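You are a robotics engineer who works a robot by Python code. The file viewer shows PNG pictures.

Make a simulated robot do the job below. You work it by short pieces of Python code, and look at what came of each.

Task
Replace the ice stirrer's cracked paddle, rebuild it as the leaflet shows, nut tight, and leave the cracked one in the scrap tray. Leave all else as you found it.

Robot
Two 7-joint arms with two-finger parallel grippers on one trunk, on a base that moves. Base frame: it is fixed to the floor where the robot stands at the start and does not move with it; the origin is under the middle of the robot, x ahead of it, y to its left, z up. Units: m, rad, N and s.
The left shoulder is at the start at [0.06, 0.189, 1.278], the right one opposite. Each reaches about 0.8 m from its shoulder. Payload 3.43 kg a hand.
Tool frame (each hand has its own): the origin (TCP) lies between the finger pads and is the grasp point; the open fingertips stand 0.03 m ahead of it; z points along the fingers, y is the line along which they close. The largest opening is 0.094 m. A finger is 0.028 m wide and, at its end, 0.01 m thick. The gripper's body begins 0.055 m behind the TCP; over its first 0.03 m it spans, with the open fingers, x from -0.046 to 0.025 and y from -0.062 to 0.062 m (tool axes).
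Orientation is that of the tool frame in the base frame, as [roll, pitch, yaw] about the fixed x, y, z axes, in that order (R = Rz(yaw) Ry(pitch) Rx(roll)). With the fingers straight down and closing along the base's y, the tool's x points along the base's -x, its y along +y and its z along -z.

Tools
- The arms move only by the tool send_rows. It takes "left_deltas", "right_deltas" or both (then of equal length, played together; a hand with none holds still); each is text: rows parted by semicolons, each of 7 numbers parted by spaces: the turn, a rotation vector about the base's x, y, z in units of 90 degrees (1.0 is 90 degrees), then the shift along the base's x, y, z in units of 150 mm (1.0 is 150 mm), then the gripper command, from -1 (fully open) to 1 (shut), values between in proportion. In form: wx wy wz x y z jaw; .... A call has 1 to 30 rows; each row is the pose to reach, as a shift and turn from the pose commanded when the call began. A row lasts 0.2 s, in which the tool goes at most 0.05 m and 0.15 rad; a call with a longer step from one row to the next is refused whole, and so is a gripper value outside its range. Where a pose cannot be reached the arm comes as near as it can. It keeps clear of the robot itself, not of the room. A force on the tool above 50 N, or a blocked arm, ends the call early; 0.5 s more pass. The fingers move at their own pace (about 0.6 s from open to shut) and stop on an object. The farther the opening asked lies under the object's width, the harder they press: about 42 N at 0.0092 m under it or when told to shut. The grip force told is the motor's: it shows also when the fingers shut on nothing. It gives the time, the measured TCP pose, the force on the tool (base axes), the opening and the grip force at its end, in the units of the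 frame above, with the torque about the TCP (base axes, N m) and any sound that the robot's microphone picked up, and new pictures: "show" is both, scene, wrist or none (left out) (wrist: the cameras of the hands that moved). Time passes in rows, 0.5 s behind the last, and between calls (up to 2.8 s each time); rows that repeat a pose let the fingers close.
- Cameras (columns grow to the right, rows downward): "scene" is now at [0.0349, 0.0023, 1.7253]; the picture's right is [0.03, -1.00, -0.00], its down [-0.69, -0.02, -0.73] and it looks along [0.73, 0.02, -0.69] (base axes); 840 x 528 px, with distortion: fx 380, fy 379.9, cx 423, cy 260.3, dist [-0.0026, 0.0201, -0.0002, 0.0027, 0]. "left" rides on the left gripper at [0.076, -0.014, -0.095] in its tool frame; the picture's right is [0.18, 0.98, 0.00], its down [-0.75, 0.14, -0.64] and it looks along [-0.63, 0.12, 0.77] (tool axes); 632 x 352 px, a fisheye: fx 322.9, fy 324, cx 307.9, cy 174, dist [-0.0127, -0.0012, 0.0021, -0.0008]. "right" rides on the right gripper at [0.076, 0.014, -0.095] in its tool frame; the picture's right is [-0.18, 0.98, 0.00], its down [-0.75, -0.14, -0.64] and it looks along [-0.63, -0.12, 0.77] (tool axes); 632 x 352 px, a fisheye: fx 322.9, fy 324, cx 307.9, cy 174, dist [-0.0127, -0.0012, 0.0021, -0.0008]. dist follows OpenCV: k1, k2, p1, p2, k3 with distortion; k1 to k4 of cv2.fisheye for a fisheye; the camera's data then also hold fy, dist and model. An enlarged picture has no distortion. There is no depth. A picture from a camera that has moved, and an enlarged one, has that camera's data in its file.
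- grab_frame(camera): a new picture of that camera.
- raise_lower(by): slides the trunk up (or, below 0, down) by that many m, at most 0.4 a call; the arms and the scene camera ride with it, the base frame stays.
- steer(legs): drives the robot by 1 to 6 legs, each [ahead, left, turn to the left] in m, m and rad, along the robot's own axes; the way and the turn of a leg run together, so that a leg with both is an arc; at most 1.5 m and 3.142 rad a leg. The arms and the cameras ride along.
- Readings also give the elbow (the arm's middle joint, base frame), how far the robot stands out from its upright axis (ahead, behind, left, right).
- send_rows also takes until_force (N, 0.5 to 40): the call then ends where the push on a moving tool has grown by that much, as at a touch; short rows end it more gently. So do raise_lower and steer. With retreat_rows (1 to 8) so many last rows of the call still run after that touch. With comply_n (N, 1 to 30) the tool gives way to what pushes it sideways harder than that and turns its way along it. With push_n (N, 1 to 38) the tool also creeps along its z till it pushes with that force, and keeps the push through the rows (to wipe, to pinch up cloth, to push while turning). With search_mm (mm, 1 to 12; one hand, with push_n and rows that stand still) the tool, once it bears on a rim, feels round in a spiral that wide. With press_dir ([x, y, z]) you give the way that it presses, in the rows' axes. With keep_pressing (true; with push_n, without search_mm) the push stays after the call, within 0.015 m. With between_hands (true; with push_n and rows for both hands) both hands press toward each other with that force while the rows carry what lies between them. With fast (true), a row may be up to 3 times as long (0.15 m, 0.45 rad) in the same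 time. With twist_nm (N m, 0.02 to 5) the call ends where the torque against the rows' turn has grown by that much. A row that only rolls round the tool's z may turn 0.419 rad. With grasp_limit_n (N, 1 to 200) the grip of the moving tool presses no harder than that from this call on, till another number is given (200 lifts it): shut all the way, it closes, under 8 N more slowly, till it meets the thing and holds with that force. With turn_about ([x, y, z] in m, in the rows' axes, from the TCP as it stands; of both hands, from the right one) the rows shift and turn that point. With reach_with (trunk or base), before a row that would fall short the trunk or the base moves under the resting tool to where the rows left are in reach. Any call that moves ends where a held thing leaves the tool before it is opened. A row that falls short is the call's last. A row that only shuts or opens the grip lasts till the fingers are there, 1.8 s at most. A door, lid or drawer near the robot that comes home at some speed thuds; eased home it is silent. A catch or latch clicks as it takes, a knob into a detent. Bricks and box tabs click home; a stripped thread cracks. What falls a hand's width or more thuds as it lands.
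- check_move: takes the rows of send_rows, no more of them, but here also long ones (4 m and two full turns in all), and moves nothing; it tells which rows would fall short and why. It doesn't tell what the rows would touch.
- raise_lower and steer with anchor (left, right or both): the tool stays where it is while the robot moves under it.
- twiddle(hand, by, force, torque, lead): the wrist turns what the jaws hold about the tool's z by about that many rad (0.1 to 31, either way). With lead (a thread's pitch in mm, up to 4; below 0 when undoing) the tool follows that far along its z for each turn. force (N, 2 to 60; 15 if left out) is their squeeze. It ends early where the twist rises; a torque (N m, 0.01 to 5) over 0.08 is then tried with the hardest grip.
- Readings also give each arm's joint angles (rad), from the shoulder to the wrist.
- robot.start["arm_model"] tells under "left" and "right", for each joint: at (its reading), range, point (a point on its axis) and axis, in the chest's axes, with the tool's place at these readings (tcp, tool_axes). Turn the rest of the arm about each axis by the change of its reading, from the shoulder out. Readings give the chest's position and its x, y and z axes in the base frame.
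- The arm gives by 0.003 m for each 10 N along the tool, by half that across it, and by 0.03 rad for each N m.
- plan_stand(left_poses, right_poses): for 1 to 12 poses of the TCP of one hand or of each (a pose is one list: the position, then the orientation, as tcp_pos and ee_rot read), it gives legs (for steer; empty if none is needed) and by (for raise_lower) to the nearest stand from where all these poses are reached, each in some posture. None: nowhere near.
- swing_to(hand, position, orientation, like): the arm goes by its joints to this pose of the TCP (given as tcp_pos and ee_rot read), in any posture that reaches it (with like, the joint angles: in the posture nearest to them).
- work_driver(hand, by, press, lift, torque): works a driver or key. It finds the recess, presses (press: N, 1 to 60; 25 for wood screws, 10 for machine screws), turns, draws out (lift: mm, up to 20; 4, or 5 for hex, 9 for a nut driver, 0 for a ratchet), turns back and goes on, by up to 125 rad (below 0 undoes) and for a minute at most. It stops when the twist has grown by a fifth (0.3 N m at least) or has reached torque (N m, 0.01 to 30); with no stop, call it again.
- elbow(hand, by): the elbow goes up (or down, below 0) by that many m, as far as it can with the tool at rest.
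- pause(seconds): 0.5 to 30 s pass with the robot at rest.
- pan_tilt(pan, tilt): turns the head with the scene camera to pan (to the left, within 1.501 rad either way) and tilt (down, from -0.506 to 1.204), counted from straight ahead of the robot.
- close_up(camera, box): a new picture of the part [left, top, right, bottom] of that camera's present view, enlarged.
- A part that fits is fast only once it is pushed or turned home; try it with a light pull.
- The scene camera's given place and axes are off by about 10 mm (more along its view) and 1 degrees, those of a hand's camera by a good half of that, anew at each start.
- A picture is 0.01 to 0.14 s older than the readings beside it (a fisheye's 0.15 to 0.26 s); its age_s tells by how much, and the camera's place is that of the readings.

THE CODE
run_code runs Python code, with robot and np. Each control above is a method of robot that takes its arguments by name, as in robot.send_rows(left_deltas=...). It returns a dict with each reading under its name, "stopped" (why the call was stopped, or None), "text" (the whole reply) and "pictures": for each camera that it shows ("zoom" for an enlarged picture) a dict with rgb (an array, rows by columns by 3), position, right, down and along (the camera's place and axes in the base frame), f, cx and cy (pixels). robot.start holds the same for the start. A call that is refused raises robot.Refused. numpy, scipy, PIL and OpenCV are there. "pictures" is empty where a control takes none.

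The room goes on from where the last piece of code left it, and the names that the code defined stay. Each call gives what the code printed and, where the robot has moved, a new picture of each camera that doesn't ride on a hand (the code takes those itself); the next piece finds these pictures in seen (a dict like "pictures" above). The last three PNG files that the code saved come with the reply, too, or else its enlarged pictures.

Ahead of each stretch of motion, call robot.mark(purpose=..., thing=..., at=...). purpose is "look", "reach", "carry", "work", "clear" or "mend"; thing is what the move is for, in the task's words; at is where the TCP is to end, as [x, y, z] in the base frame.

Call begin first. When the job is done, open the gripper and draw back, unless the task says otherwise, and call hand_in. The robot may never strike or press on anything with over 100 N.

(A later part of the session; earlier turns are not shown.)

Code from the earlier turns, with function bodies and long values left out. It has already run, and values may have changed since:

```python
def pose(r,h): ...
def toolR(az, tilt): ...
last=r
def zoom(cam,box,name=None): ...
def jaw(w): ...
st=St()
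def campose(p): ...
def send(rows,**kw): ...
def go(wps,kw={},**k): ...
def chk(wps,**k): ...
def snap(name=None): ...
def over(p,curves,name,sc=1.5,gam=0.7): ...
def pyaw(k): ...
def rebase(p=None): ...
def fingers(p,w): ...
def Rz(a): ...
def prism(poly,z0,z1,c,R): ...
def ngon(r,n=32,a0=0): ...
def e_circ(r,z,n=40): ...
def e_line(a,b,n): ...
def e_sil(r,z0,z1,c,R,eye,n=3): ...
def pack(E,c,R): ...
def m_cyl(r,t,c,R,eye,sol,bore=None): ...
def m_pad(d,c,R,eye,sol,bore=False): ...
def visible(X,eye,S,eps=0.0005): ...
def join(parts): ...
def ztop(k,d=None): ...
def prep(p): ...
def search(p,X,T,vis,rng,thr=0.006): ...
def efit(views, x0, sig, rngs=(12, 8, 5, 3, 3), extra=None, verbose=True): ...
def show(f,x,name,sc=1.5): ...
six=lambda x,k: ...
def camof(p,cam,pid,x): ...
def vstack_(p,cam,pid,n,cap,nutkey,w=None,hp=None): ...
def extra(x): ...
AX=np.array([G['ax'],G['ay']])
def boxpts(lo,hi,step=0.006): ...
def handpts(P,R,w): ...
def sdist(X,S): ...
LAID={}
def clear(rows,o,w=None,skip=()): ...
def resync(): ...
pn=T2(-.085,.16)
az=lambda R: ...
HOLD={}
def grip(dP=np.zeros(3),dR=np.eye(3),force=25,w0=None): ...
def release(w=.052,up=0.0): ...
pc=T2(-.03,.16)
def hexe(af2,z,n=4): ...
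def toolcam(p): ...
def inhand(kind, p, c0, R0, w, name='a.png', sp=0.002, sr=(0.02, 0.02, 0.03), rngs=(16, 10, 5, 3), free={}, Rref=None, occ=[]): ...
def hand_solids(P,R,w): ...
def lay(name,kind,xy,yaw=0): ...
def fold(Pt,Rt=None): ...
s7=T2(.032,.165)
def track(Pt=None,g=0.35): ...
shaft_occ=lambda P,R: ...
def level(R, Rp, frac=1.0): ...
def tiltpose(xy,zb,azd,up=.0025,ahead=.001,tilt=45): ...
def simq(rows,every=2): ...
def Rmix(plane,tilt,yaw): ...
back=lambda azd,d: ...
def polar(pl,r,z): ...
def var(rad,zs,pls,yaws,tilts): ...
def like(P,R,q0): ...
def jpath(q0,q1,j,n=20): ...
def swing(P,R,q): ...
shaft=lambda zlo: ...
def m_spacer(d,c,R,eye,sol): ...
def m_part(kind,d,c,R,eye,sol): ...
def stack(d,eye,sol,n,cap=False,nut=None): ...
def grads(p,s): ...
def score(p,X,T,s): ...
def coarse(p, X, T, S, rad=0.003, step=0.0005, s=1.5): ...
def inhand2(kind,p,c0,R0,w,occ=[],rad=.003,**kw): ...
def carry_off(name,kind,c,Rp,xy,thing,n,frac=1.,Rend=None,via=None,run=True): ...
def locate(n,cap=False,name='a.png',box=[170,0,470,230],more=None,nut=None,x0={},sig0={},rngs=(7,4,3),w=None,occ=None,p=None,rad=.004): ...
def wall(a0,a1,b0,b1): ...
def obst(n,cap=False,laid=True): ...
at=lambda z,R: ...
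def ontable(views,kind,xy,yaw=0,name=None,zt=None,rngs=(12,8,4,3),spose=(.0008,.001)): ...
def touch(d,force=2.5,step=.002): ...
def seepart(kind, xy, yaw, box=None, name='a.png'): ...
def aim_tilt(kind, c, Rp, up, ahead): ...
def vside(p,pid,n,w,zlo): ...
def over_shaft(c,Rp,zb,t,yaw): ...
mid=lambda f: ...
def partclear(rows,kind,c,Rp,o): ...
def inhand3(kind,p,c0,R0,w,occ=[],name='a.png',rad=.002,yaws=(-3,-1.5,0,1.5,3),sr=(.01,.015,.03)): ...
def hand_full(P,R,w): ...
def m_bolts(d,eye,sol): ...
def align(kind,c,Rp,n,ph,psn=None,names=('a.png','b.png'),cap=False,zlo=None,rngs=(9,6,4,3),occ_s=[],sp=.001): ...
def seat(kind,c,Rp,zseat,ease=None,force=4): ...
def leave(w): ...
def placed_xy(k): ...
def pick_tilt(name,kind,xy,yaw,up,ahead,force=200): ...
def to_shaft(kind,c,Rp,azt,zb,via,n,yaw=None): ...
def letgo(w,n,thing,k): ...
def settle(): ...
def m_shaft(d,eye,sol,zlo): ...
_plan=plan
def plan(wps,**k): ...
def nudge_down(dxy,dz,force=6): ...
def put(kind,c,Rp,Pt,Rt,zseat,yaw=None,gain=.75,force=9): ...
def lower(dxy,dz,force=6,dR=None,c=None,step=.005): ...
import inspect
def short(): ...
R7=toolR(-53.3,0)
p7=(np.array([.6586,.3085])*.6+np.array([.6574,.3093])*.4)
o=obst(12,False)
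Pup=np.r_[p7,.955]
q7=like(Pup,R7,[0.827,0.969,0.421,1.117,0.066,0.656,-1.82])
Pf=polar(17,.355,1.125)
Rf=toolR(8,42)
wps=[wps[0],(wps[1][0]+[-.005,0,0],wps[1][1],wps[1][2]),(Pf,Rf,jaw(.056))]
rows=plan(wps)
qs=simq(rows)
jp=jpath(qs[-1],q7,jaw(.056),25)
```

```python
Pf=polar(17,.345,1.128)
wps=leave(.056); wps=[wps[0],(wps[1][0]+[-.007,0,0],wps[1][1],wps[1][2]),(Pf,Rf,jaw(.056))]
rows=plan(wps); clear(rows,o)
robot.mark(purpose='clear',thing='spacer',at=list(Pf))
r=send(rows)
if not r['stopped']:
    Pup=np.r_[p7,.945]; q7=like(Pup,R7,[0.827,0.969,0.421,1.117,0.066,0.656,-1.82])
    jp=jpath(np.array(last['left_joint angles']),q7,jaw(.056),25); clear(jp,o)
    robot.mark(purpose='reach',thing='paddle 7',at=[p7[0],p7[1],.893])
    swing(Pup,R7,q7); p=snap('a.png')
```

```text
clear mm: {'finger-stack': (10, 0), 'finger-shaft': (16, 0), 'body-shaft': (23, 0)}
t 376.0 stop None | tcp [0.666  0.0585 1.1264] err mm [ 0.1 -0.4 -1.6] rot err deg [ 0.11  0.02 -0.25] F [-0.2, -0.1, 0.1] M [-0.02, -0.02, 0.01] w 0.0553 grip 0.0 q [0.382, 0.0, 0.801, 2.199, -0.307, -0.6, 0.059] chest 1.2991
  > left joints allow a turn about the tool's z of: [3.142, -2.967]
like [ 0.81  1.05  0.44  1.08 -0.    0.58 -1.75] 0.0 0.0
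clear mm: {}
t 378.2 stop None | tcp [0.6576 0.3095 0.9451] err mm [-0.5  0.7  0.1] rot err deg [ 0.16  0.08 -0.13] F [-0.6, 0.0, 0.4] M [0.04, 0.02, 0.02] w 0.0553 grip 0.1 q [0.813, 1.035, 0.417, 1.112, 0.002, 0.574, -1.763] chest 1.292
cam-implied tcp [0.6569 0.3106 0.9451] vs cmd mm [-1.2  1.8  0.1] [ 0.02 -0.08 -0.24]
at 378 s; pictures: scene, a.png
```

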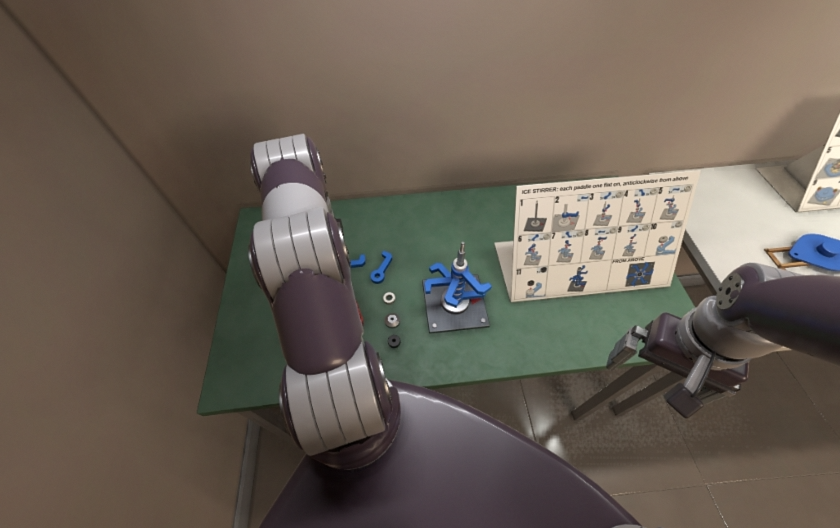

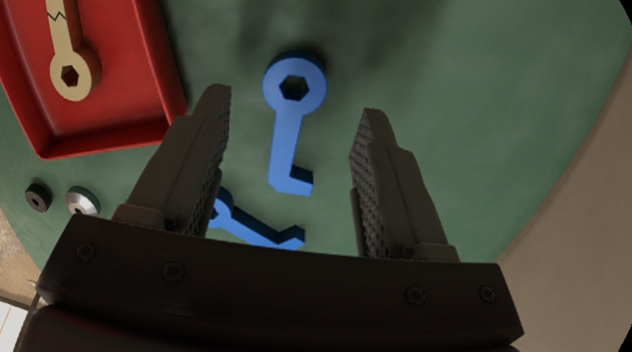

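```python
c,Rp,p=seepart('P',p7,np.radians(-53.3),box=[210,30,390,210],name='a.png')
Pm,Rm_=pose(last,'left'); Pc,Rc=campose(p)
print('c',c,'world',(Pm+Pc)/2+Rm_@c,'yaw in world',np.degrees(np.arctan2(*(Rm_@Rp[:,0])[1::-1])),'tilt',np.degrees((Rm_@Rp)[:2,2]))
print(HOLD.keys() if isinstance(HOLD,dict) else HOLD)
```

```text
coarse mm [ 0.22 -0.89  0.33]
edges [141] med px 0.26 {'hx': (np.float64(0.0002), 0.0001), 'hy': (np.float64(0.0001), 0.0), 'hz': (np.float64(-0.0006), 0.0003), 'ha': (np.float64(-0.0), 0.0033), 'hb': (np.float64(0.0042), 0.0024), 'hc': (np.float64(-0.0039), 0.0014)}
in tool [-0.0005 -0.001   0.0691] rot vs expected deg [-0.    0.24 -0.22]
c [-0.0005 -0.001   0.0691] world [0.6567 0.3093 0.876 ] yaw in world -53.41391168015203 tilt [ 0.2966 -0.3366]
dict_keys(['cap', 'P8'])
at 378 s; pictures: a.png
```

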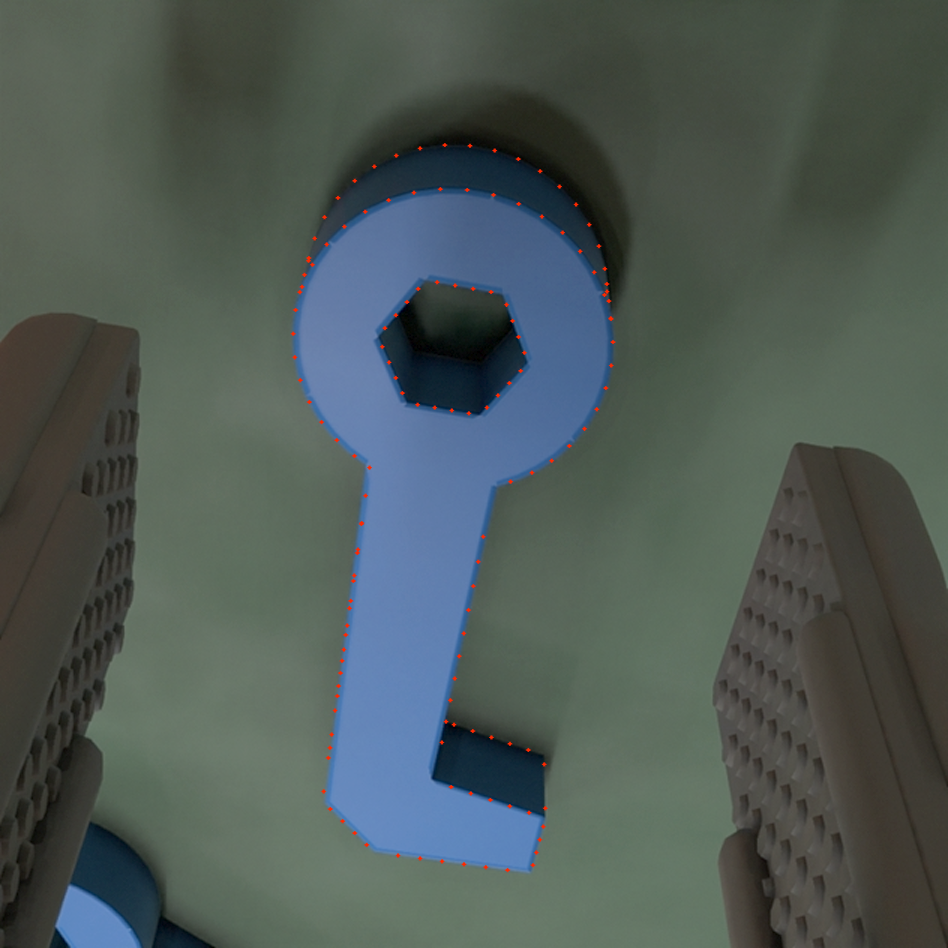

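```python
track(g=.4)
d=st.R@(c-np.array([0,-.0005,.0185])); Pg=st.P+d; print(d,Pg)
r=go([(st.P+d*[1,1,.6],R7,jaw(.05)),(Pg,R7,jaw(.048),.014)])
c,Rp,p=seepart('P',p7,np.radians(-53.3),box=[200,30,420,250],name='a.png')
```

```text
[-0.0001 -0.0007 -0.0506] [0.6577 0.3086 0.8945]
t 380.3 stop None | tcp [0.659  0.3073 0.8944] err mm [ 1.3 -1.3 -0.1] rot err deg [ 0.02 -0.03 -0.19] F [0.5, -0.7, 1.3] M [-0.01, 0.04, -0.03] w 0.0492 grip 0.0 q [0.808, 1.183, 0.407, 1.012, 0.0, 0.538, -1.758] chest 1.292
  > left joints allow a turn about the tool's z of: [1.222, -4.712]
coarse mm [-0.17 -0.97 -0.46]
edges [127] med px 0.28 {'hx': (np.float64(0.0001), 0.0001), 'hy': (np.float64(0.0), 0.0), 'hz': (np.float64(-0.0001), 0.0002), 'ha': (np.float64(-0.0008), 0.0033), 'hb': (np.float64(0.004), 0.0023), 'hc': (np.float64(-0.0047), 0.0016)}
in tool [ 0.0009 -0.0001  0.0181] rot vs expected deg [-0.05  0.23 -0.27]
at 380 s; pictures: scene, a.png
```

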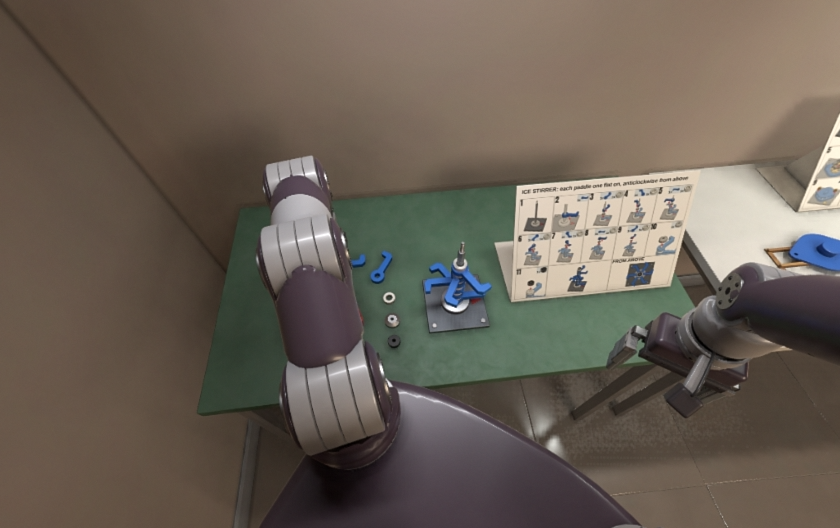

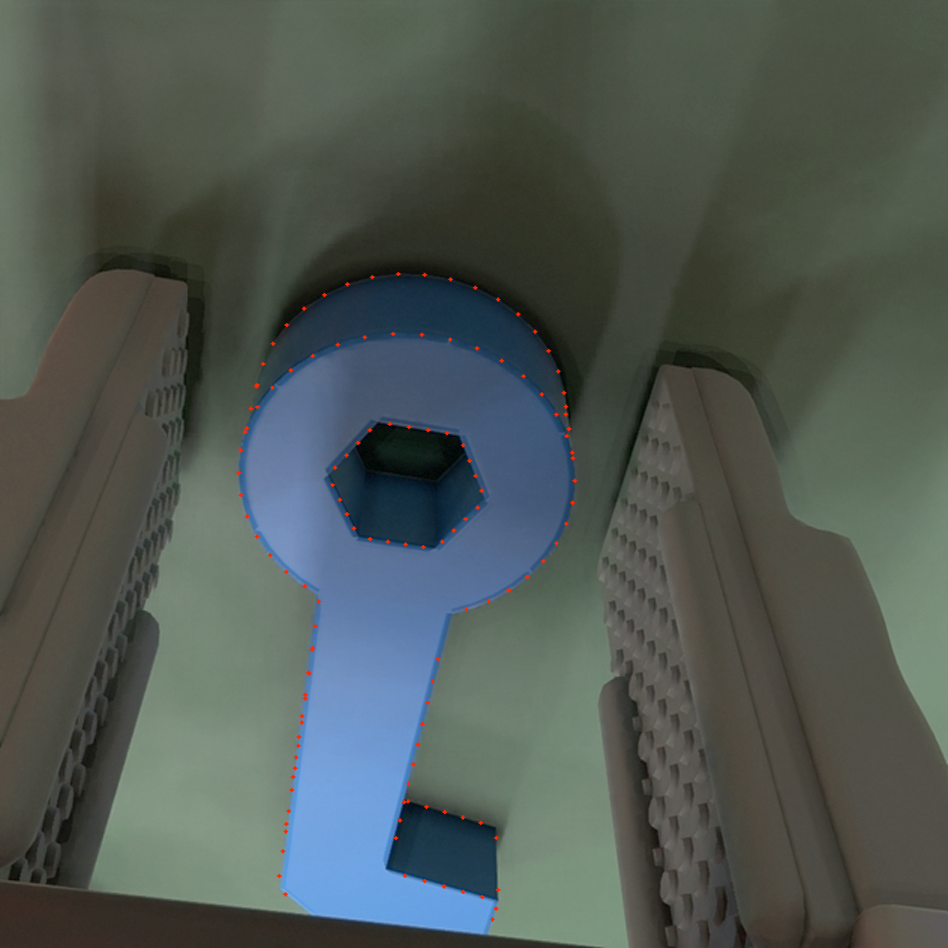

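```python
track(g=.4)
r=send([(st.P,st.R,jaw(.040))]+[(st.P,st.R,1)]*4,grasp_limit_n=200)
Hc=zoom('left',[200,30,420,250]); c0=c.copy(); c0[1]=-.0005
c,Rp=inhand3('P',Hc,c0,Rp,last['left_gripper_width']); del LAID['P7']
print('level deg',np.degrees((st.R@Rp)[:2,2]))
rows,Ph,Rh=to_shaft('P',c,Rp,None,1.106,[(np.array([.675,.245,1.08]),.3),(np.array([.705,.09,1.178]),.8)],12,yaw=pyaw(7))
print(Ph,az(Rh)); simq(rows,3);
```

```text
t 381.9 stop None | tcp [0.6595 0.3072 0.8939] err mm [ 1.6 -0.8 -0.5] rot err deg [-0.1   0.04 -0.19] F [-0.9, 0.3, 0.6] M [0.0, -0.05, -0.02] w 0.0344 grip 42.3 q [0.808, 1.19, 0.403, 1.005, 0.003, 0.545, -1.761] chest 1.292
  > left joints allow a turn about the tool's z of: [1.222, -4.712]
103.6 [ 0.002  -0.0004  0.0183] [0.08 0.26 0.48]
103.5 [ 0.002  -0.0004  0.0182] [0.09 0.27 0.49]
103.5 [ 0.002  -0.0004  0.0182] [0.09 0.3  0.51]
103.5 [ 0.002  -0.0004  0.0182] [0.07 0.27 0.5 ]
103.5 [ 0.002  -0.0004  0.0182] [0.05 0.27 0.49]
level deg [ 0.3155 -0.2907]
clear mm: {'finger-shaft': (9, 17), 'finger-table': (12, 0)}
part clear mm: {'shaft': (22, 15)}
21 rows: every row is in reach
off axis at stud top [np.float64(0.3), np.float64(0.0)]
[ 0.7191 -0.0234  1.1383] -53.697541365151054
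0 [ 0.81  1.16  0.41  1.03 -0.    0.55 -1.75] step 0.03 0.0 0.0
3 [ 0.79  0.93  0.43  1.19 -0.    0.59 -1.73] step 0.09 0.0 0.0
6 [ 0.68  0.62  0.43  1.42 -0.    0.68 -1.63] step 0.1 0.0 0.0
9 [ 0.48  0.38  0.43  1.6  -0.    0.73 -1.42] step 0.08 0.0 0.0
12 [ 0.22  0.26  0.41  1.68  0.    0.79 -1.17] step 0.1 0.0 0.0
15 [ 0.04  0.26  0.42  1.68  0.01  0.77 -1.  ] step 0.03 0.0 0.0
18 [ 0.03  0.3   0.46  1.68  0.01  0.69 -0.99] step 0.03 0.0 0.0
20 [ 0.03  0.31  0.47  1.68  0.01  0.67 -0.99] step 0.0 0.0 0.0
at 382 s; pictures: scene, a.png
```

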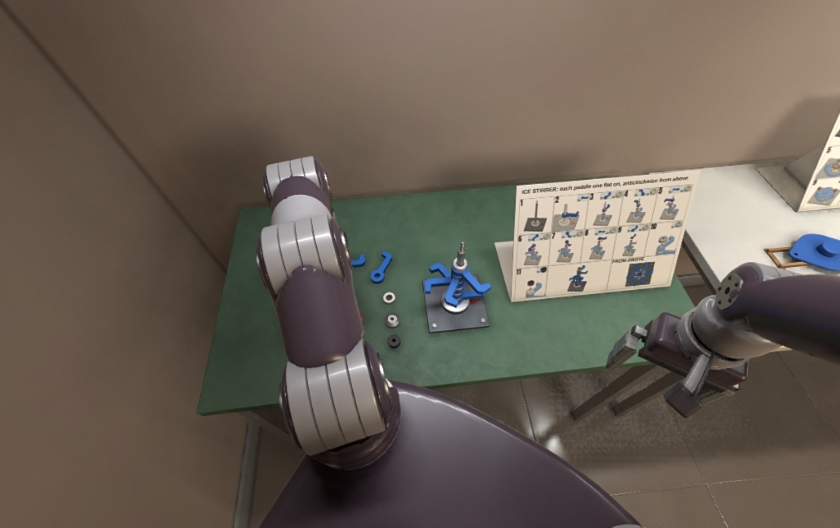

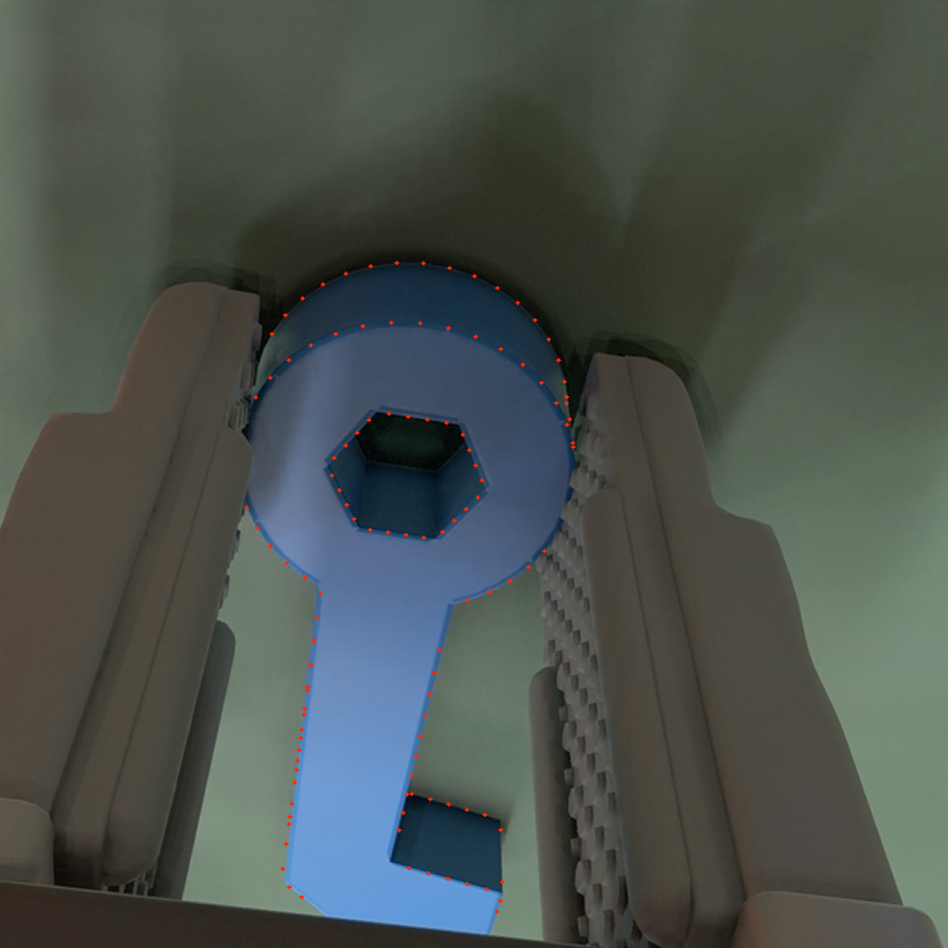

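```python
robot.mark(purpose='carry',thing='paddle 7',at=list(Ph+[0,0,-.06]))
r=send(rows)
if not r['stopped']:
    ph=zoom('left',[200,30,420,250]); psn=zoom('scene',[425,215,505,320])
    c2,Rp2=inhand3('P',ph,c,Rp,last['left_gripper_width'],name=None,yaws=(0,))
    Pt,Rt=align('P',c2,Rp2,12,ph,psn)
```

```text
t 386.6 stop None | tcp [ 0.719  -0.024   1.1393] err mm [-0.1 -0.6  1. ] rot err deg [-0.08  0.15  0.03] F [0.7, 0.8, -1.0] M [0.03, 0.03, -0.03] w 0.0344 grip 42.2 q [0.031, 0.305, 0.478, 1.674, 0.005, 0.681, -0.99] chest 1.2923
  > left joints allow a turn about the tool's z of: [1.92, -3.84]
99.1 [ 0.0017 -0.0003  0.0186] [ 0.1  -0.08 -0.01]
edges [288, 643] med px 0.44 {'Tx': (np.float64(0.0004), 0.0001), 'Ty': (np.float64(-0.0004), 0.0001), 'Tz': (np.float64(0.0005), 0.0003), 'Ta': (np.float64(0.0005), 0.0008), 'Tb': (np.float64(0.0), 0.0008), 'Tc': (np.float64(0.002), 0.0011), 'vx': (np.float64(-0.0007), 0.0007), 'vy': (np.float64(-0.0004), 0.0006), 'vz': (np.float64(0.0025), 0.0007), 'va': (np.float64(-0.0006), 0.0006), 'vb': (np.float64(0.0008), 0.0007), 'vc': (np.float64(0.0003), 0.0007)}
tool minus cmd mm [-0.16 -1.01  1.1 ] | part top [ 0.7177 -0.0233  1.1207] off axis mm [ 0.01 -1.2 ] tilt deg [-0.01 -0.13] yaw -53.28
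at 387 s; pictures: scene, a.png, b.png
```

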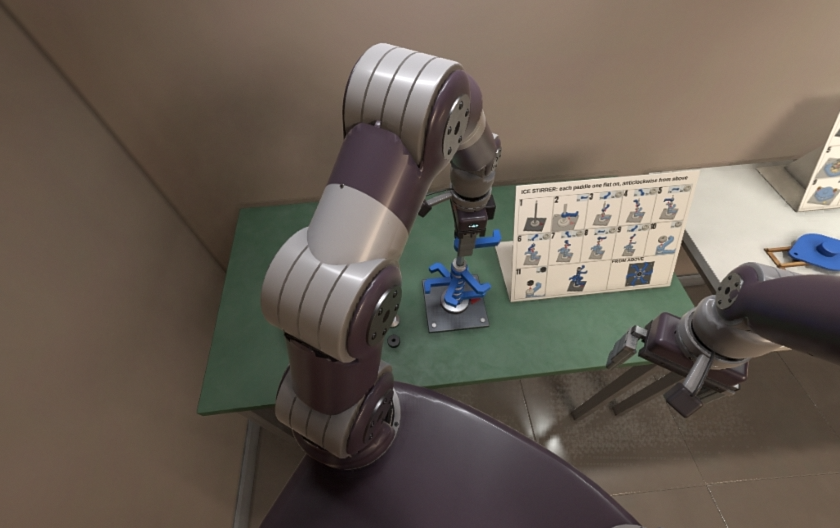

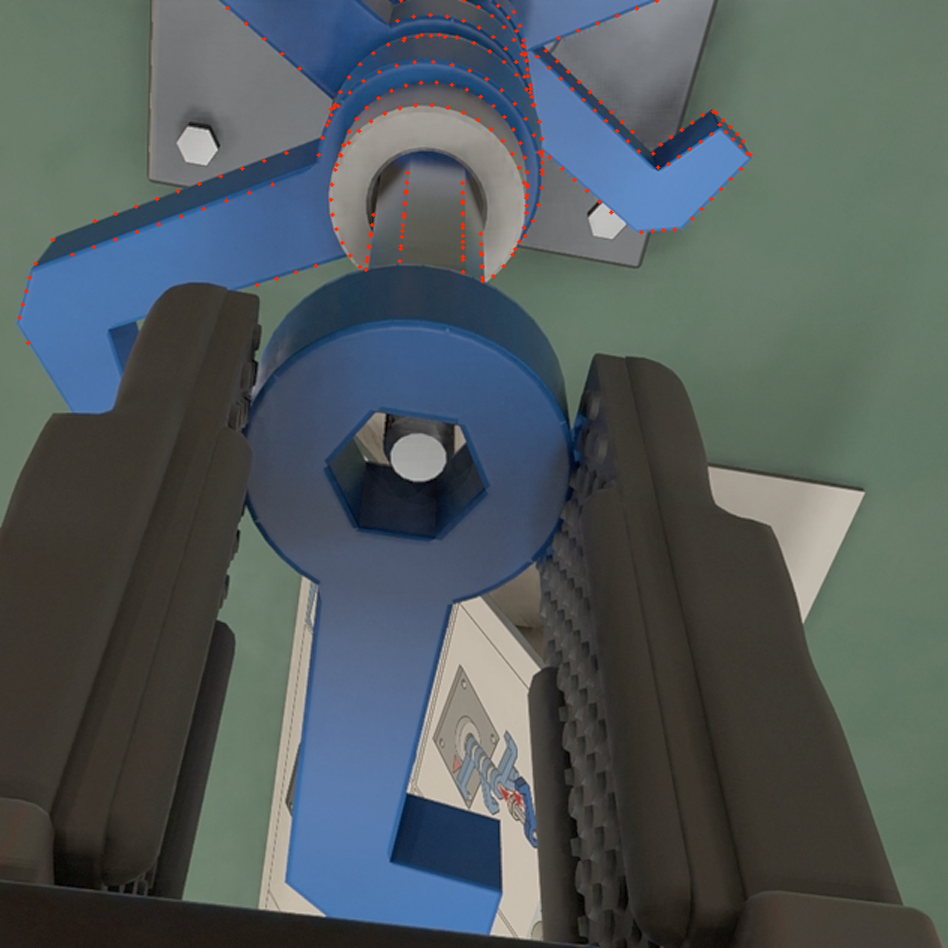

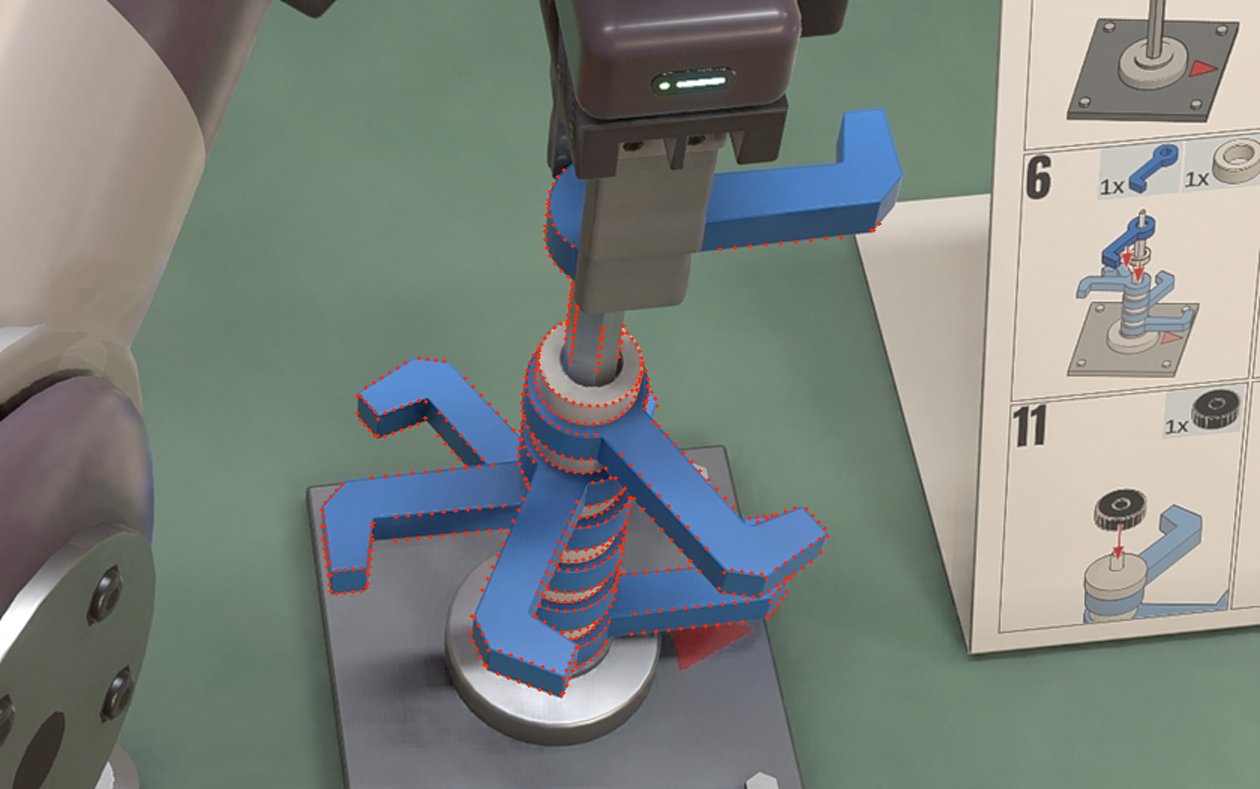

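```python
c,Rp=c2,Rp2
ok=put('P',c,Rp,Pt,Rt,1.047,yaw=pyaw(7)); print(ok)
p=zoom('left',[200,30,420,250],'a.png')
```

```text
t 388.6 stop None | tcp [ 0.7197 -0.0231  1.109 ] err mm [0.8 0.2 0.6] rot err deg [0.04 0.17 0.07] F [1.5, 1.2, -0.3] M [0.07, -0.07, 0.01] w 0.0344 grip 42.0 q [0.033, 0.354, 0.517, 1.665, 0.003, 0.599, -0.99] chest 1.2923
  > left joints allow a turn about the tool's z of: [1.92, -4.014]
t 389.7 stop None | tcp [ 0.7185 -0.0235  1.0865] err mm [-0.9 -0.6  0.9] rot err deg [0.04 0.17 0.07] F [0.7, 0.9, 0.9] M [0.08, -0.01, -0.02] w 0.0344 grip 42.1 q [0.033, 0.401, 0.545, 1.649, 0.003, 0.541, -0.991] chest 1.2924
  > left joints allow a turn about the tool's z of: [1.92, -4.014]
t 391.1 stop stopped in row 4 (left hand): the force on the tool changed by as much as was asked; the commanded pose now lies on the row's line, as far along as the tool got | tcp [ 0.7207 -0.0222  1.0788] err mm [0. 0. 0.] rot err deg [0. 0. 0.] F [-0.3, 0.2, 0.2] M [0.05, 0.01, 0.0] w 0.0344 grip 42.2 q [0.035, 0.417, 0.548, 1.641, 0.005, 0.531, -0.993] chest 1.2923
  > left joints allow a turn about the tool's z of: [1.92, -4.014]
  > stopped in row 4 (left hand): the force on the tool changed by as much as was asked; the commanded pose now lies on the row's line, as far along as the tool got
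part bottom z 1.0467575311503192 seat 1.047
True
at 391 s; pictures: scene, a.png
```

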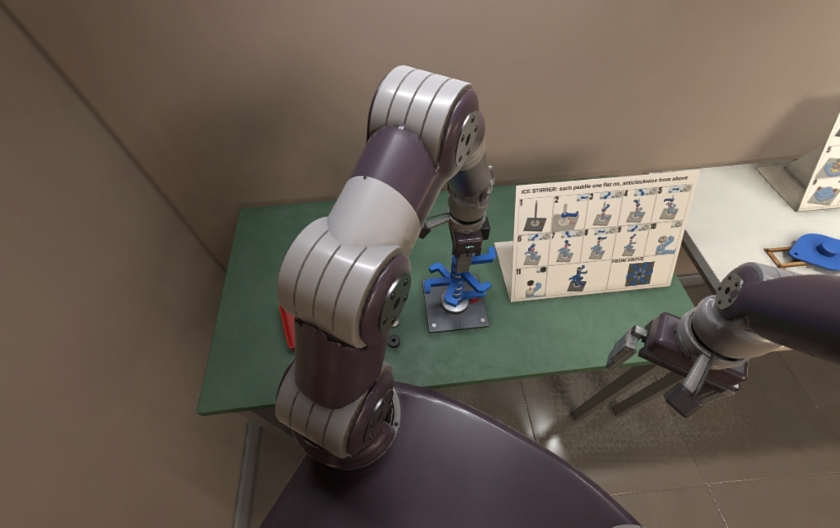

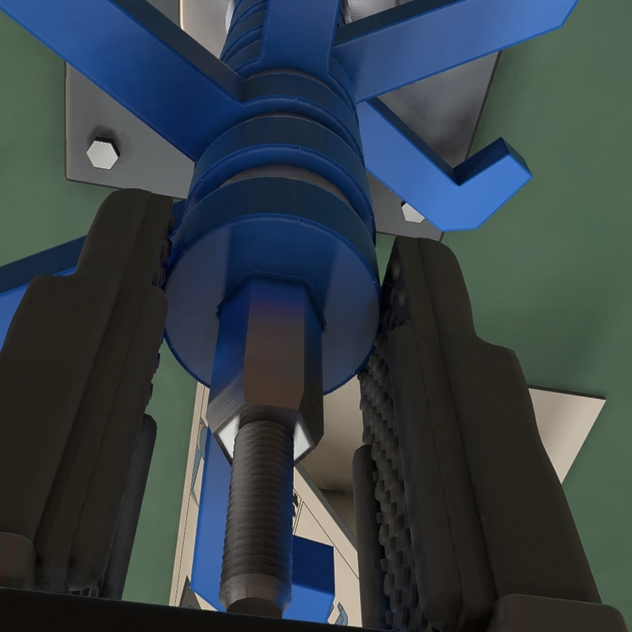

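```python
letgo(.050,13,'paddle 7',7)
R8=toolR(6.7,0); o=obst(13,False); print(s7,pc,pn)
s7m=np.array([.6448,.1294]); Pup=np.r_[s7m,.945]
wps=[(st.P+[0,0,.03],st.R,jaw(.052),.025),(np.r_[st.P[:2],1.168],st.R,jaw(.052)),(np.array([.665,.095,1.16]),toolR(-15,0),jaw(.05)),(np.r_[s7m+[-.002,.006],1.07],R8,jaw(.046)),(Pup,R8,jaw(.046))]
rows=plan(wps); clear(rows,o); chk(wps); simq(rows,4);
```

```text
t 392.8 stop None | tcp [ 0.72   -0.0221  1.078 ] err mm [ 0.6  0.8 -1.4] rot err deg [0.15 0.32 0.01] F [-0.2, -0.2, -0.8] M [0.03, -0.02, -0.01] w 0.0502 grip 0.1 q [0.037, 0.421, 0.548, 1.637, 0.005, 0.532, -0.995] chest 1.2923
  > left joints allow a turn about the tool's z of: [1.92, -4.014]
edges [598] med px 0.42 {'qx': (np.float64(-0.0002), 0.0002), 'qy': (np.float64(-0.0014), 0.0001), 'qz': (np.float64(0.0008), 0.0001), 'qa': (np.float64(-0.0), 0.0007), 'qb': (np.float64(-0.0023), 0.0007), 'qc': (np.float64(-0.0003), 0.0009), 'd7': (np.float64(0.0543), 0.0041), 's7': (np.float64(-0.0076), 0.0024), 'd6': (np.float64(0.0462), 0.0091), 's6': (np.float64(0.0018), 0.0079)}
true tcp [ 0.719  -0.0229  1.0797] minus cmd mm [-0.41  0.04  0.29] deg [ 0.19  0.19 -0.03]
[0.6448 0.1294] [0.598  0.0883] [0.5539 0.0554]
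clear mm: {'finger-stack': (7, 0), 'finger-shaft': (16, 4), 'body-stack': (25, 17), 'body-shaft': (24, 0)}
18 rows: every row is in reach
0 [ 0.03  0.4   0.54  1.65  0.01  0.55 -1.  ] step 0.02 0.0 0.0
4 [ 0.12  0.23  0.46  1.72  0.01  0.73 -0.89] step 0.07 0.0 0.0
8 [ 0.39  0.2   0.49  1.77  0.    0.67 -0.63] step 0.07 0.0 0.0
12 [ 0.5   0.48  0.66  1.67  0.    0.33 -0.4 ] step 0.1 0.0 0.0
16 [ 0.49  0.69  0.71  1.54  0.    0.21 -0.39] step 0.02 0.0 0.0
17 [ 0.49  0.69  0.71  1.54  0.    0.21 -0.39] step 0.0 0.0 0.0
at 393 s; pictures: scene, c.png
```

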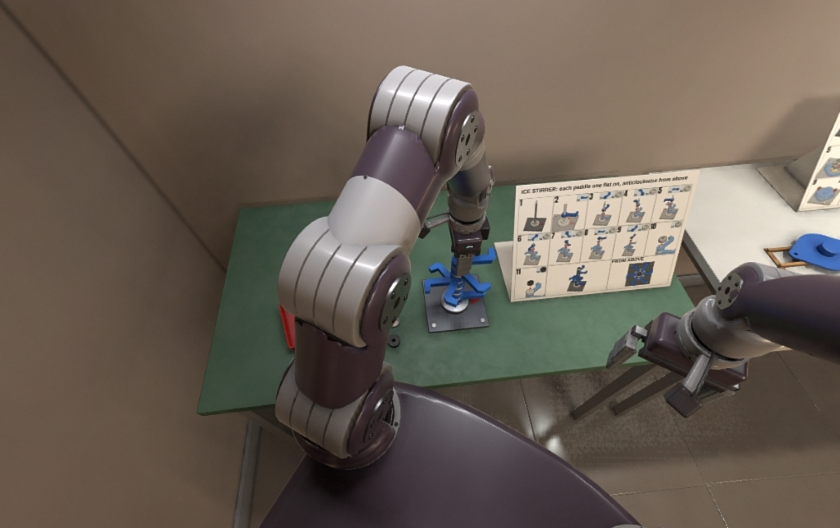

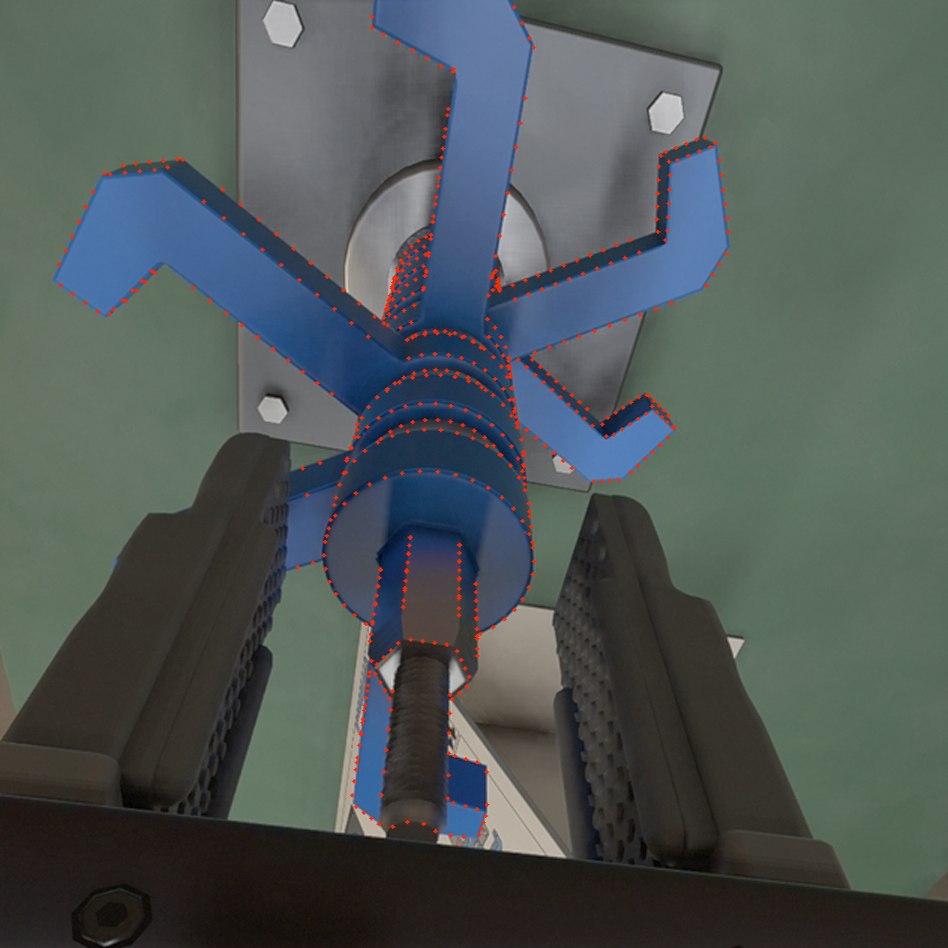

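```python
robot.mark(purpose='reach',thing='spacer',at=[s7m[0],s7m[1],.894])
r=send(rows)
if not r['stopped']:
    c,Rp,p=seepart('S',s7m,0,box=[230,30,370,150],name='a.png'); print('world',st.P+st.R@c)
```

```text
t 396.9 stop None | tcp [0.6457 0.1307 0.9446] err mm [ 0.9  1.3 -0.4] rot err deg [-0.08 -0.07 -0.19] F [0.5, 0.4, -0.2] M [0.05, -0.02, -0.01] w 0.0461 grip 0.0 q [0.494, 0.693, 0.709, 1.532, 0.003, 0.206, -0.4] chest 1.2922
  > left joints allow a turn about the tool's z of: [2.618, -3.316]
coarse mm [ 0.23 -2.32  0.14]
edges [143] med px 0.16 {'hx': (np.float64(-0.0), 0.0001), 'hy': (np.float64(0.0), 0.0), 'hz': (np.float64(0.0001), 0.0002), 'ha': (np.float64(-0.0003), 0.0033), 'hb': (np.float64(0.0009), 0.0032)}
in tool [ 0.0005 -0.0035  0.0711] rot vs expected deg [-0.02  0.05  0.  ]
world [0.6447 0.1259 0.8739]
at 397 s; pictures: scene, a.png
```

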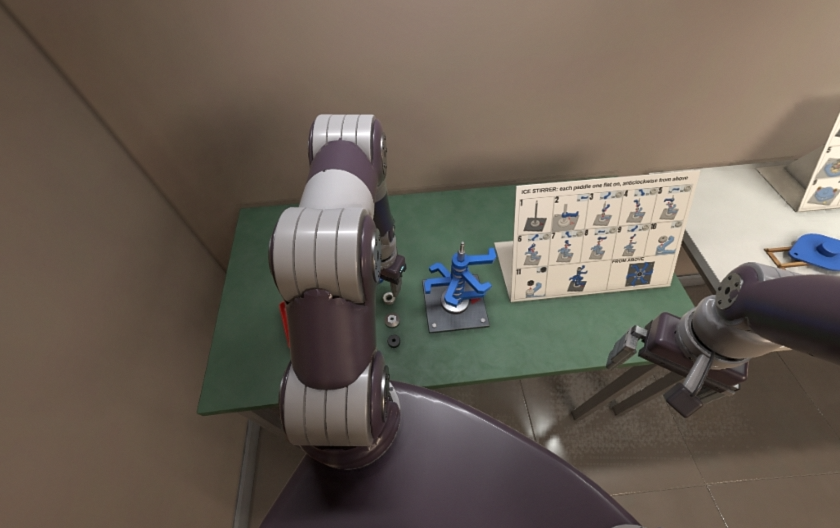

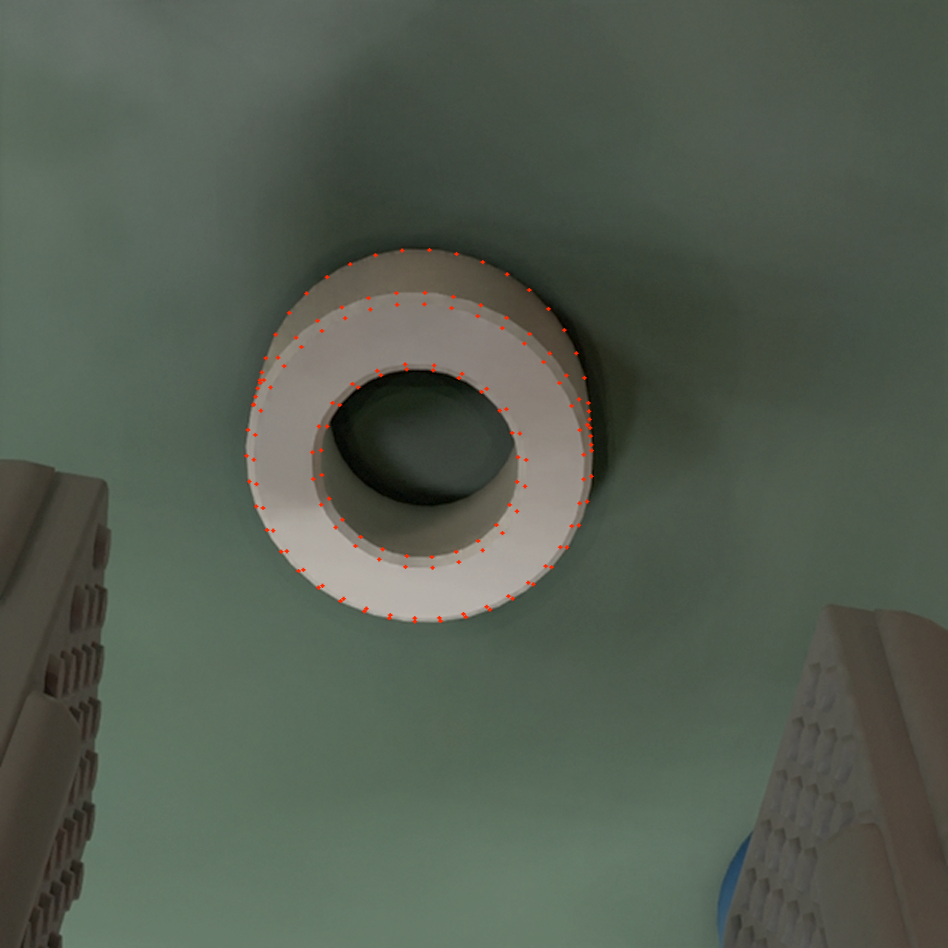

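```python
track(g=.4)
d=st.R@(c-np.array([0,-.0005,.0207])); d[:2]*=.8; Pg=st.P+d; print(d,Pg)
wps=[(st.P+d*[1,1,.6],R8,jaw(.044)),(Pg,R8,jaw(.042),.014)]; rows=plan(wps); clear(rows,o)
r=send(rows)
c,Rp,p=seepart('S',s7m+[0,-.002],0,box=[220,60,390,220],name='a.png')
```

```text
[-0.0001 -0.0024 -0.0504] [0.6448 0.1277 0.8944]
clear mm: {'finger-cap': (17, 3), 'finger-P8': (18, 3), 'finger-S7': (5, 4), 'finger-table': (3, 5), 'body-stack': (24, 4)}
t 398.5 stop None | tcp [0.6441 0.1287 0.8922] err mm [-0.7  1.  -2.2] rot err deg [-0.08 -0.12 -0.19] F [2.1, 0.6, 0.3] M [-0.04, 0.0, 0.0] w 0.0423 grip 0.1 q [0.489, 0.853, 0.726, 1.421, 0.005, 0.14, -0.396] chest 1.2922
  > left joints allow a turn about the tool's z of: [2.618, -3.316]
coarse mm [-0.35  0.38 -0.37]
edges [150] med px 0.25 {'hx': (np.float64(-0.0), 0.0001), 'hy': (np.float64(-0.0), 0.0), 'hz': (np.float64(0.0001), 0.0002), 'ha': (np.float64(-0.0004), 0.0031), 'hb': (np.float64(0.0008), 0.003)}
in tool [-0.0008 -0.0005  0.0192] rot vs expected deg [-0.02  0.05  0.  ]
at 399 s; pictures: scene, a.png
```

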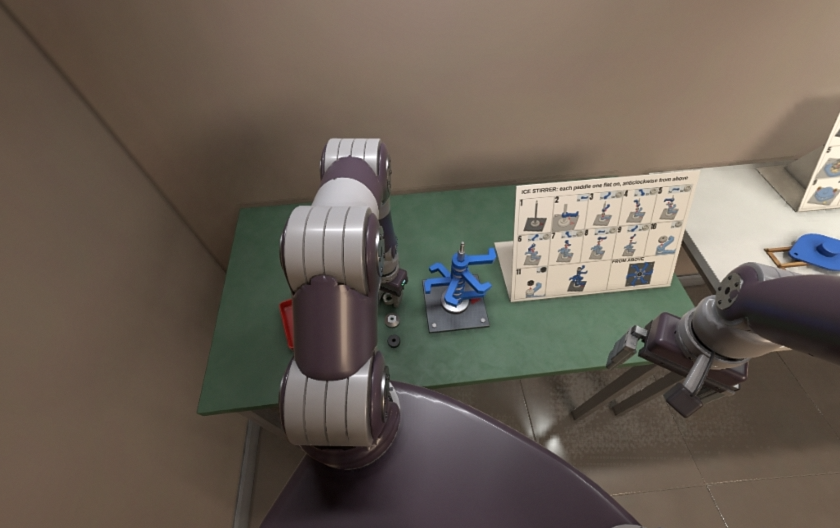

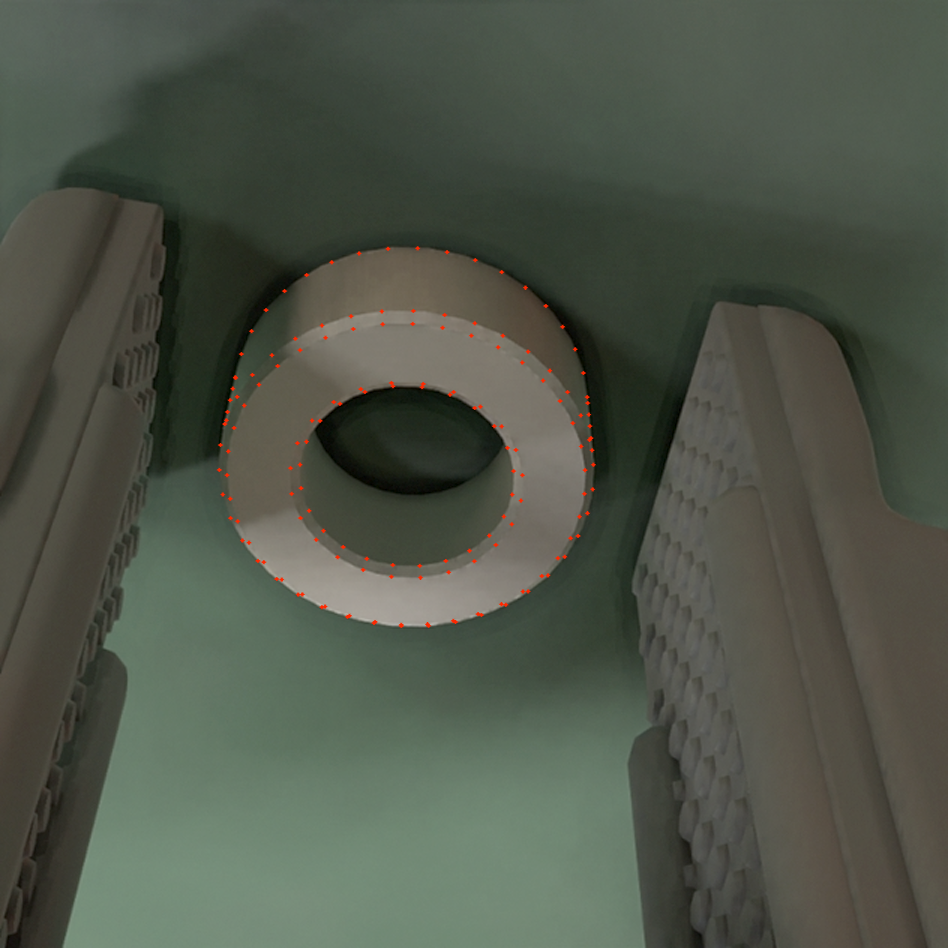

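```python
track(g=.4); P_=st.P+[0,0,.001]
r=send([(P_,st.R,jaw(.035))]+[(P_,st.R,1)]*4,grasp_limit_n=200)
Hc=zoom('left',[220,60,390,220]); c0=c+[0,0,.001]; c0[1]=-.0005
c,Rp=inhand3('S',Hc,c0,Rp,last['left_gripper_width']); del LAID['S7']
print('level deg',np.degrees((st.R@Rp)[:2,2]))
rows,Ph,Rh=to_shaft('S',c,Rp,6.7,1.108,[(np.r_[s7m+[0,.003],1.09],.3),(np.array([.67,.08,1.178]),.8)],13)
print(Ph,az(Rh)); simq(rows,3);
```

```text
t 399.8 stop None | tcp [0.6449 0.1276 0.8936] err mm [ 0.4 -0.4 -1.1] rot err deg [-0.14 -0.07 -0.19] F [-0.6, 0.1, 0.2] M [-0.03, 0.02, -0.02] w 0.0285 grip 42.3 q [0.489, 0.852, 0.723, 1.422, 0.005, 0.145, -0.396] chest 1.2922
  > left joints allow a turn about the tool's z of: [2.618, -3.316]
92.3 [-0.0002 -0.0003  0.0196] [ 0.06  0.08 -0.  ]
level deg [0.1219 0.0024]
clear mm: {'finger-shaft': (6, 15), 'finger-cap': (19, 1), 'finger-P8': (22, 0), 'finger-table': (13, 0), 'body-stack': (24, 1)}
part clear mm: {'shaft': (25, 12), 'cap': (27, 1)}
18 rows: every row is in reach
off axis at stud top [np.float64(0.0), np.float64(0.0)]
[ 0.7174 -0.0218  1.1396] 6.700012532686706
0 [ 0.49  0.81  0.72  1.45 -0.    0.15 -0.38] step 0.04 0.0 0.0
3 [ 0.49  0.58  0.69  1.62 -0.    0.26 -0.39] step 0.09 0.0 0.0
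6 [ 0.48  0.29  0.57  1.76 -0.    0.52 -0.38] step 0.09 0.0 0.0
9 [ 0.26  0.17  0.46  1.77 -0.    0.75 -0.16] step 0.09 0.0 0.0
12 [ 0.05  0.24  0.44  1.69 -0.    0.78  0.05] step 0.04 0.0 0.0
15 [ 0.03  0.29  0.47  1.68 -0.    0.7   0.07] step 0.03 0.0 0.0
17 [ 0.03  0.3   0.48  1.68 -0.    0.68  0.07] step 0.0 0.0 0.0
at 400 s; pictures: scene, a.png
```

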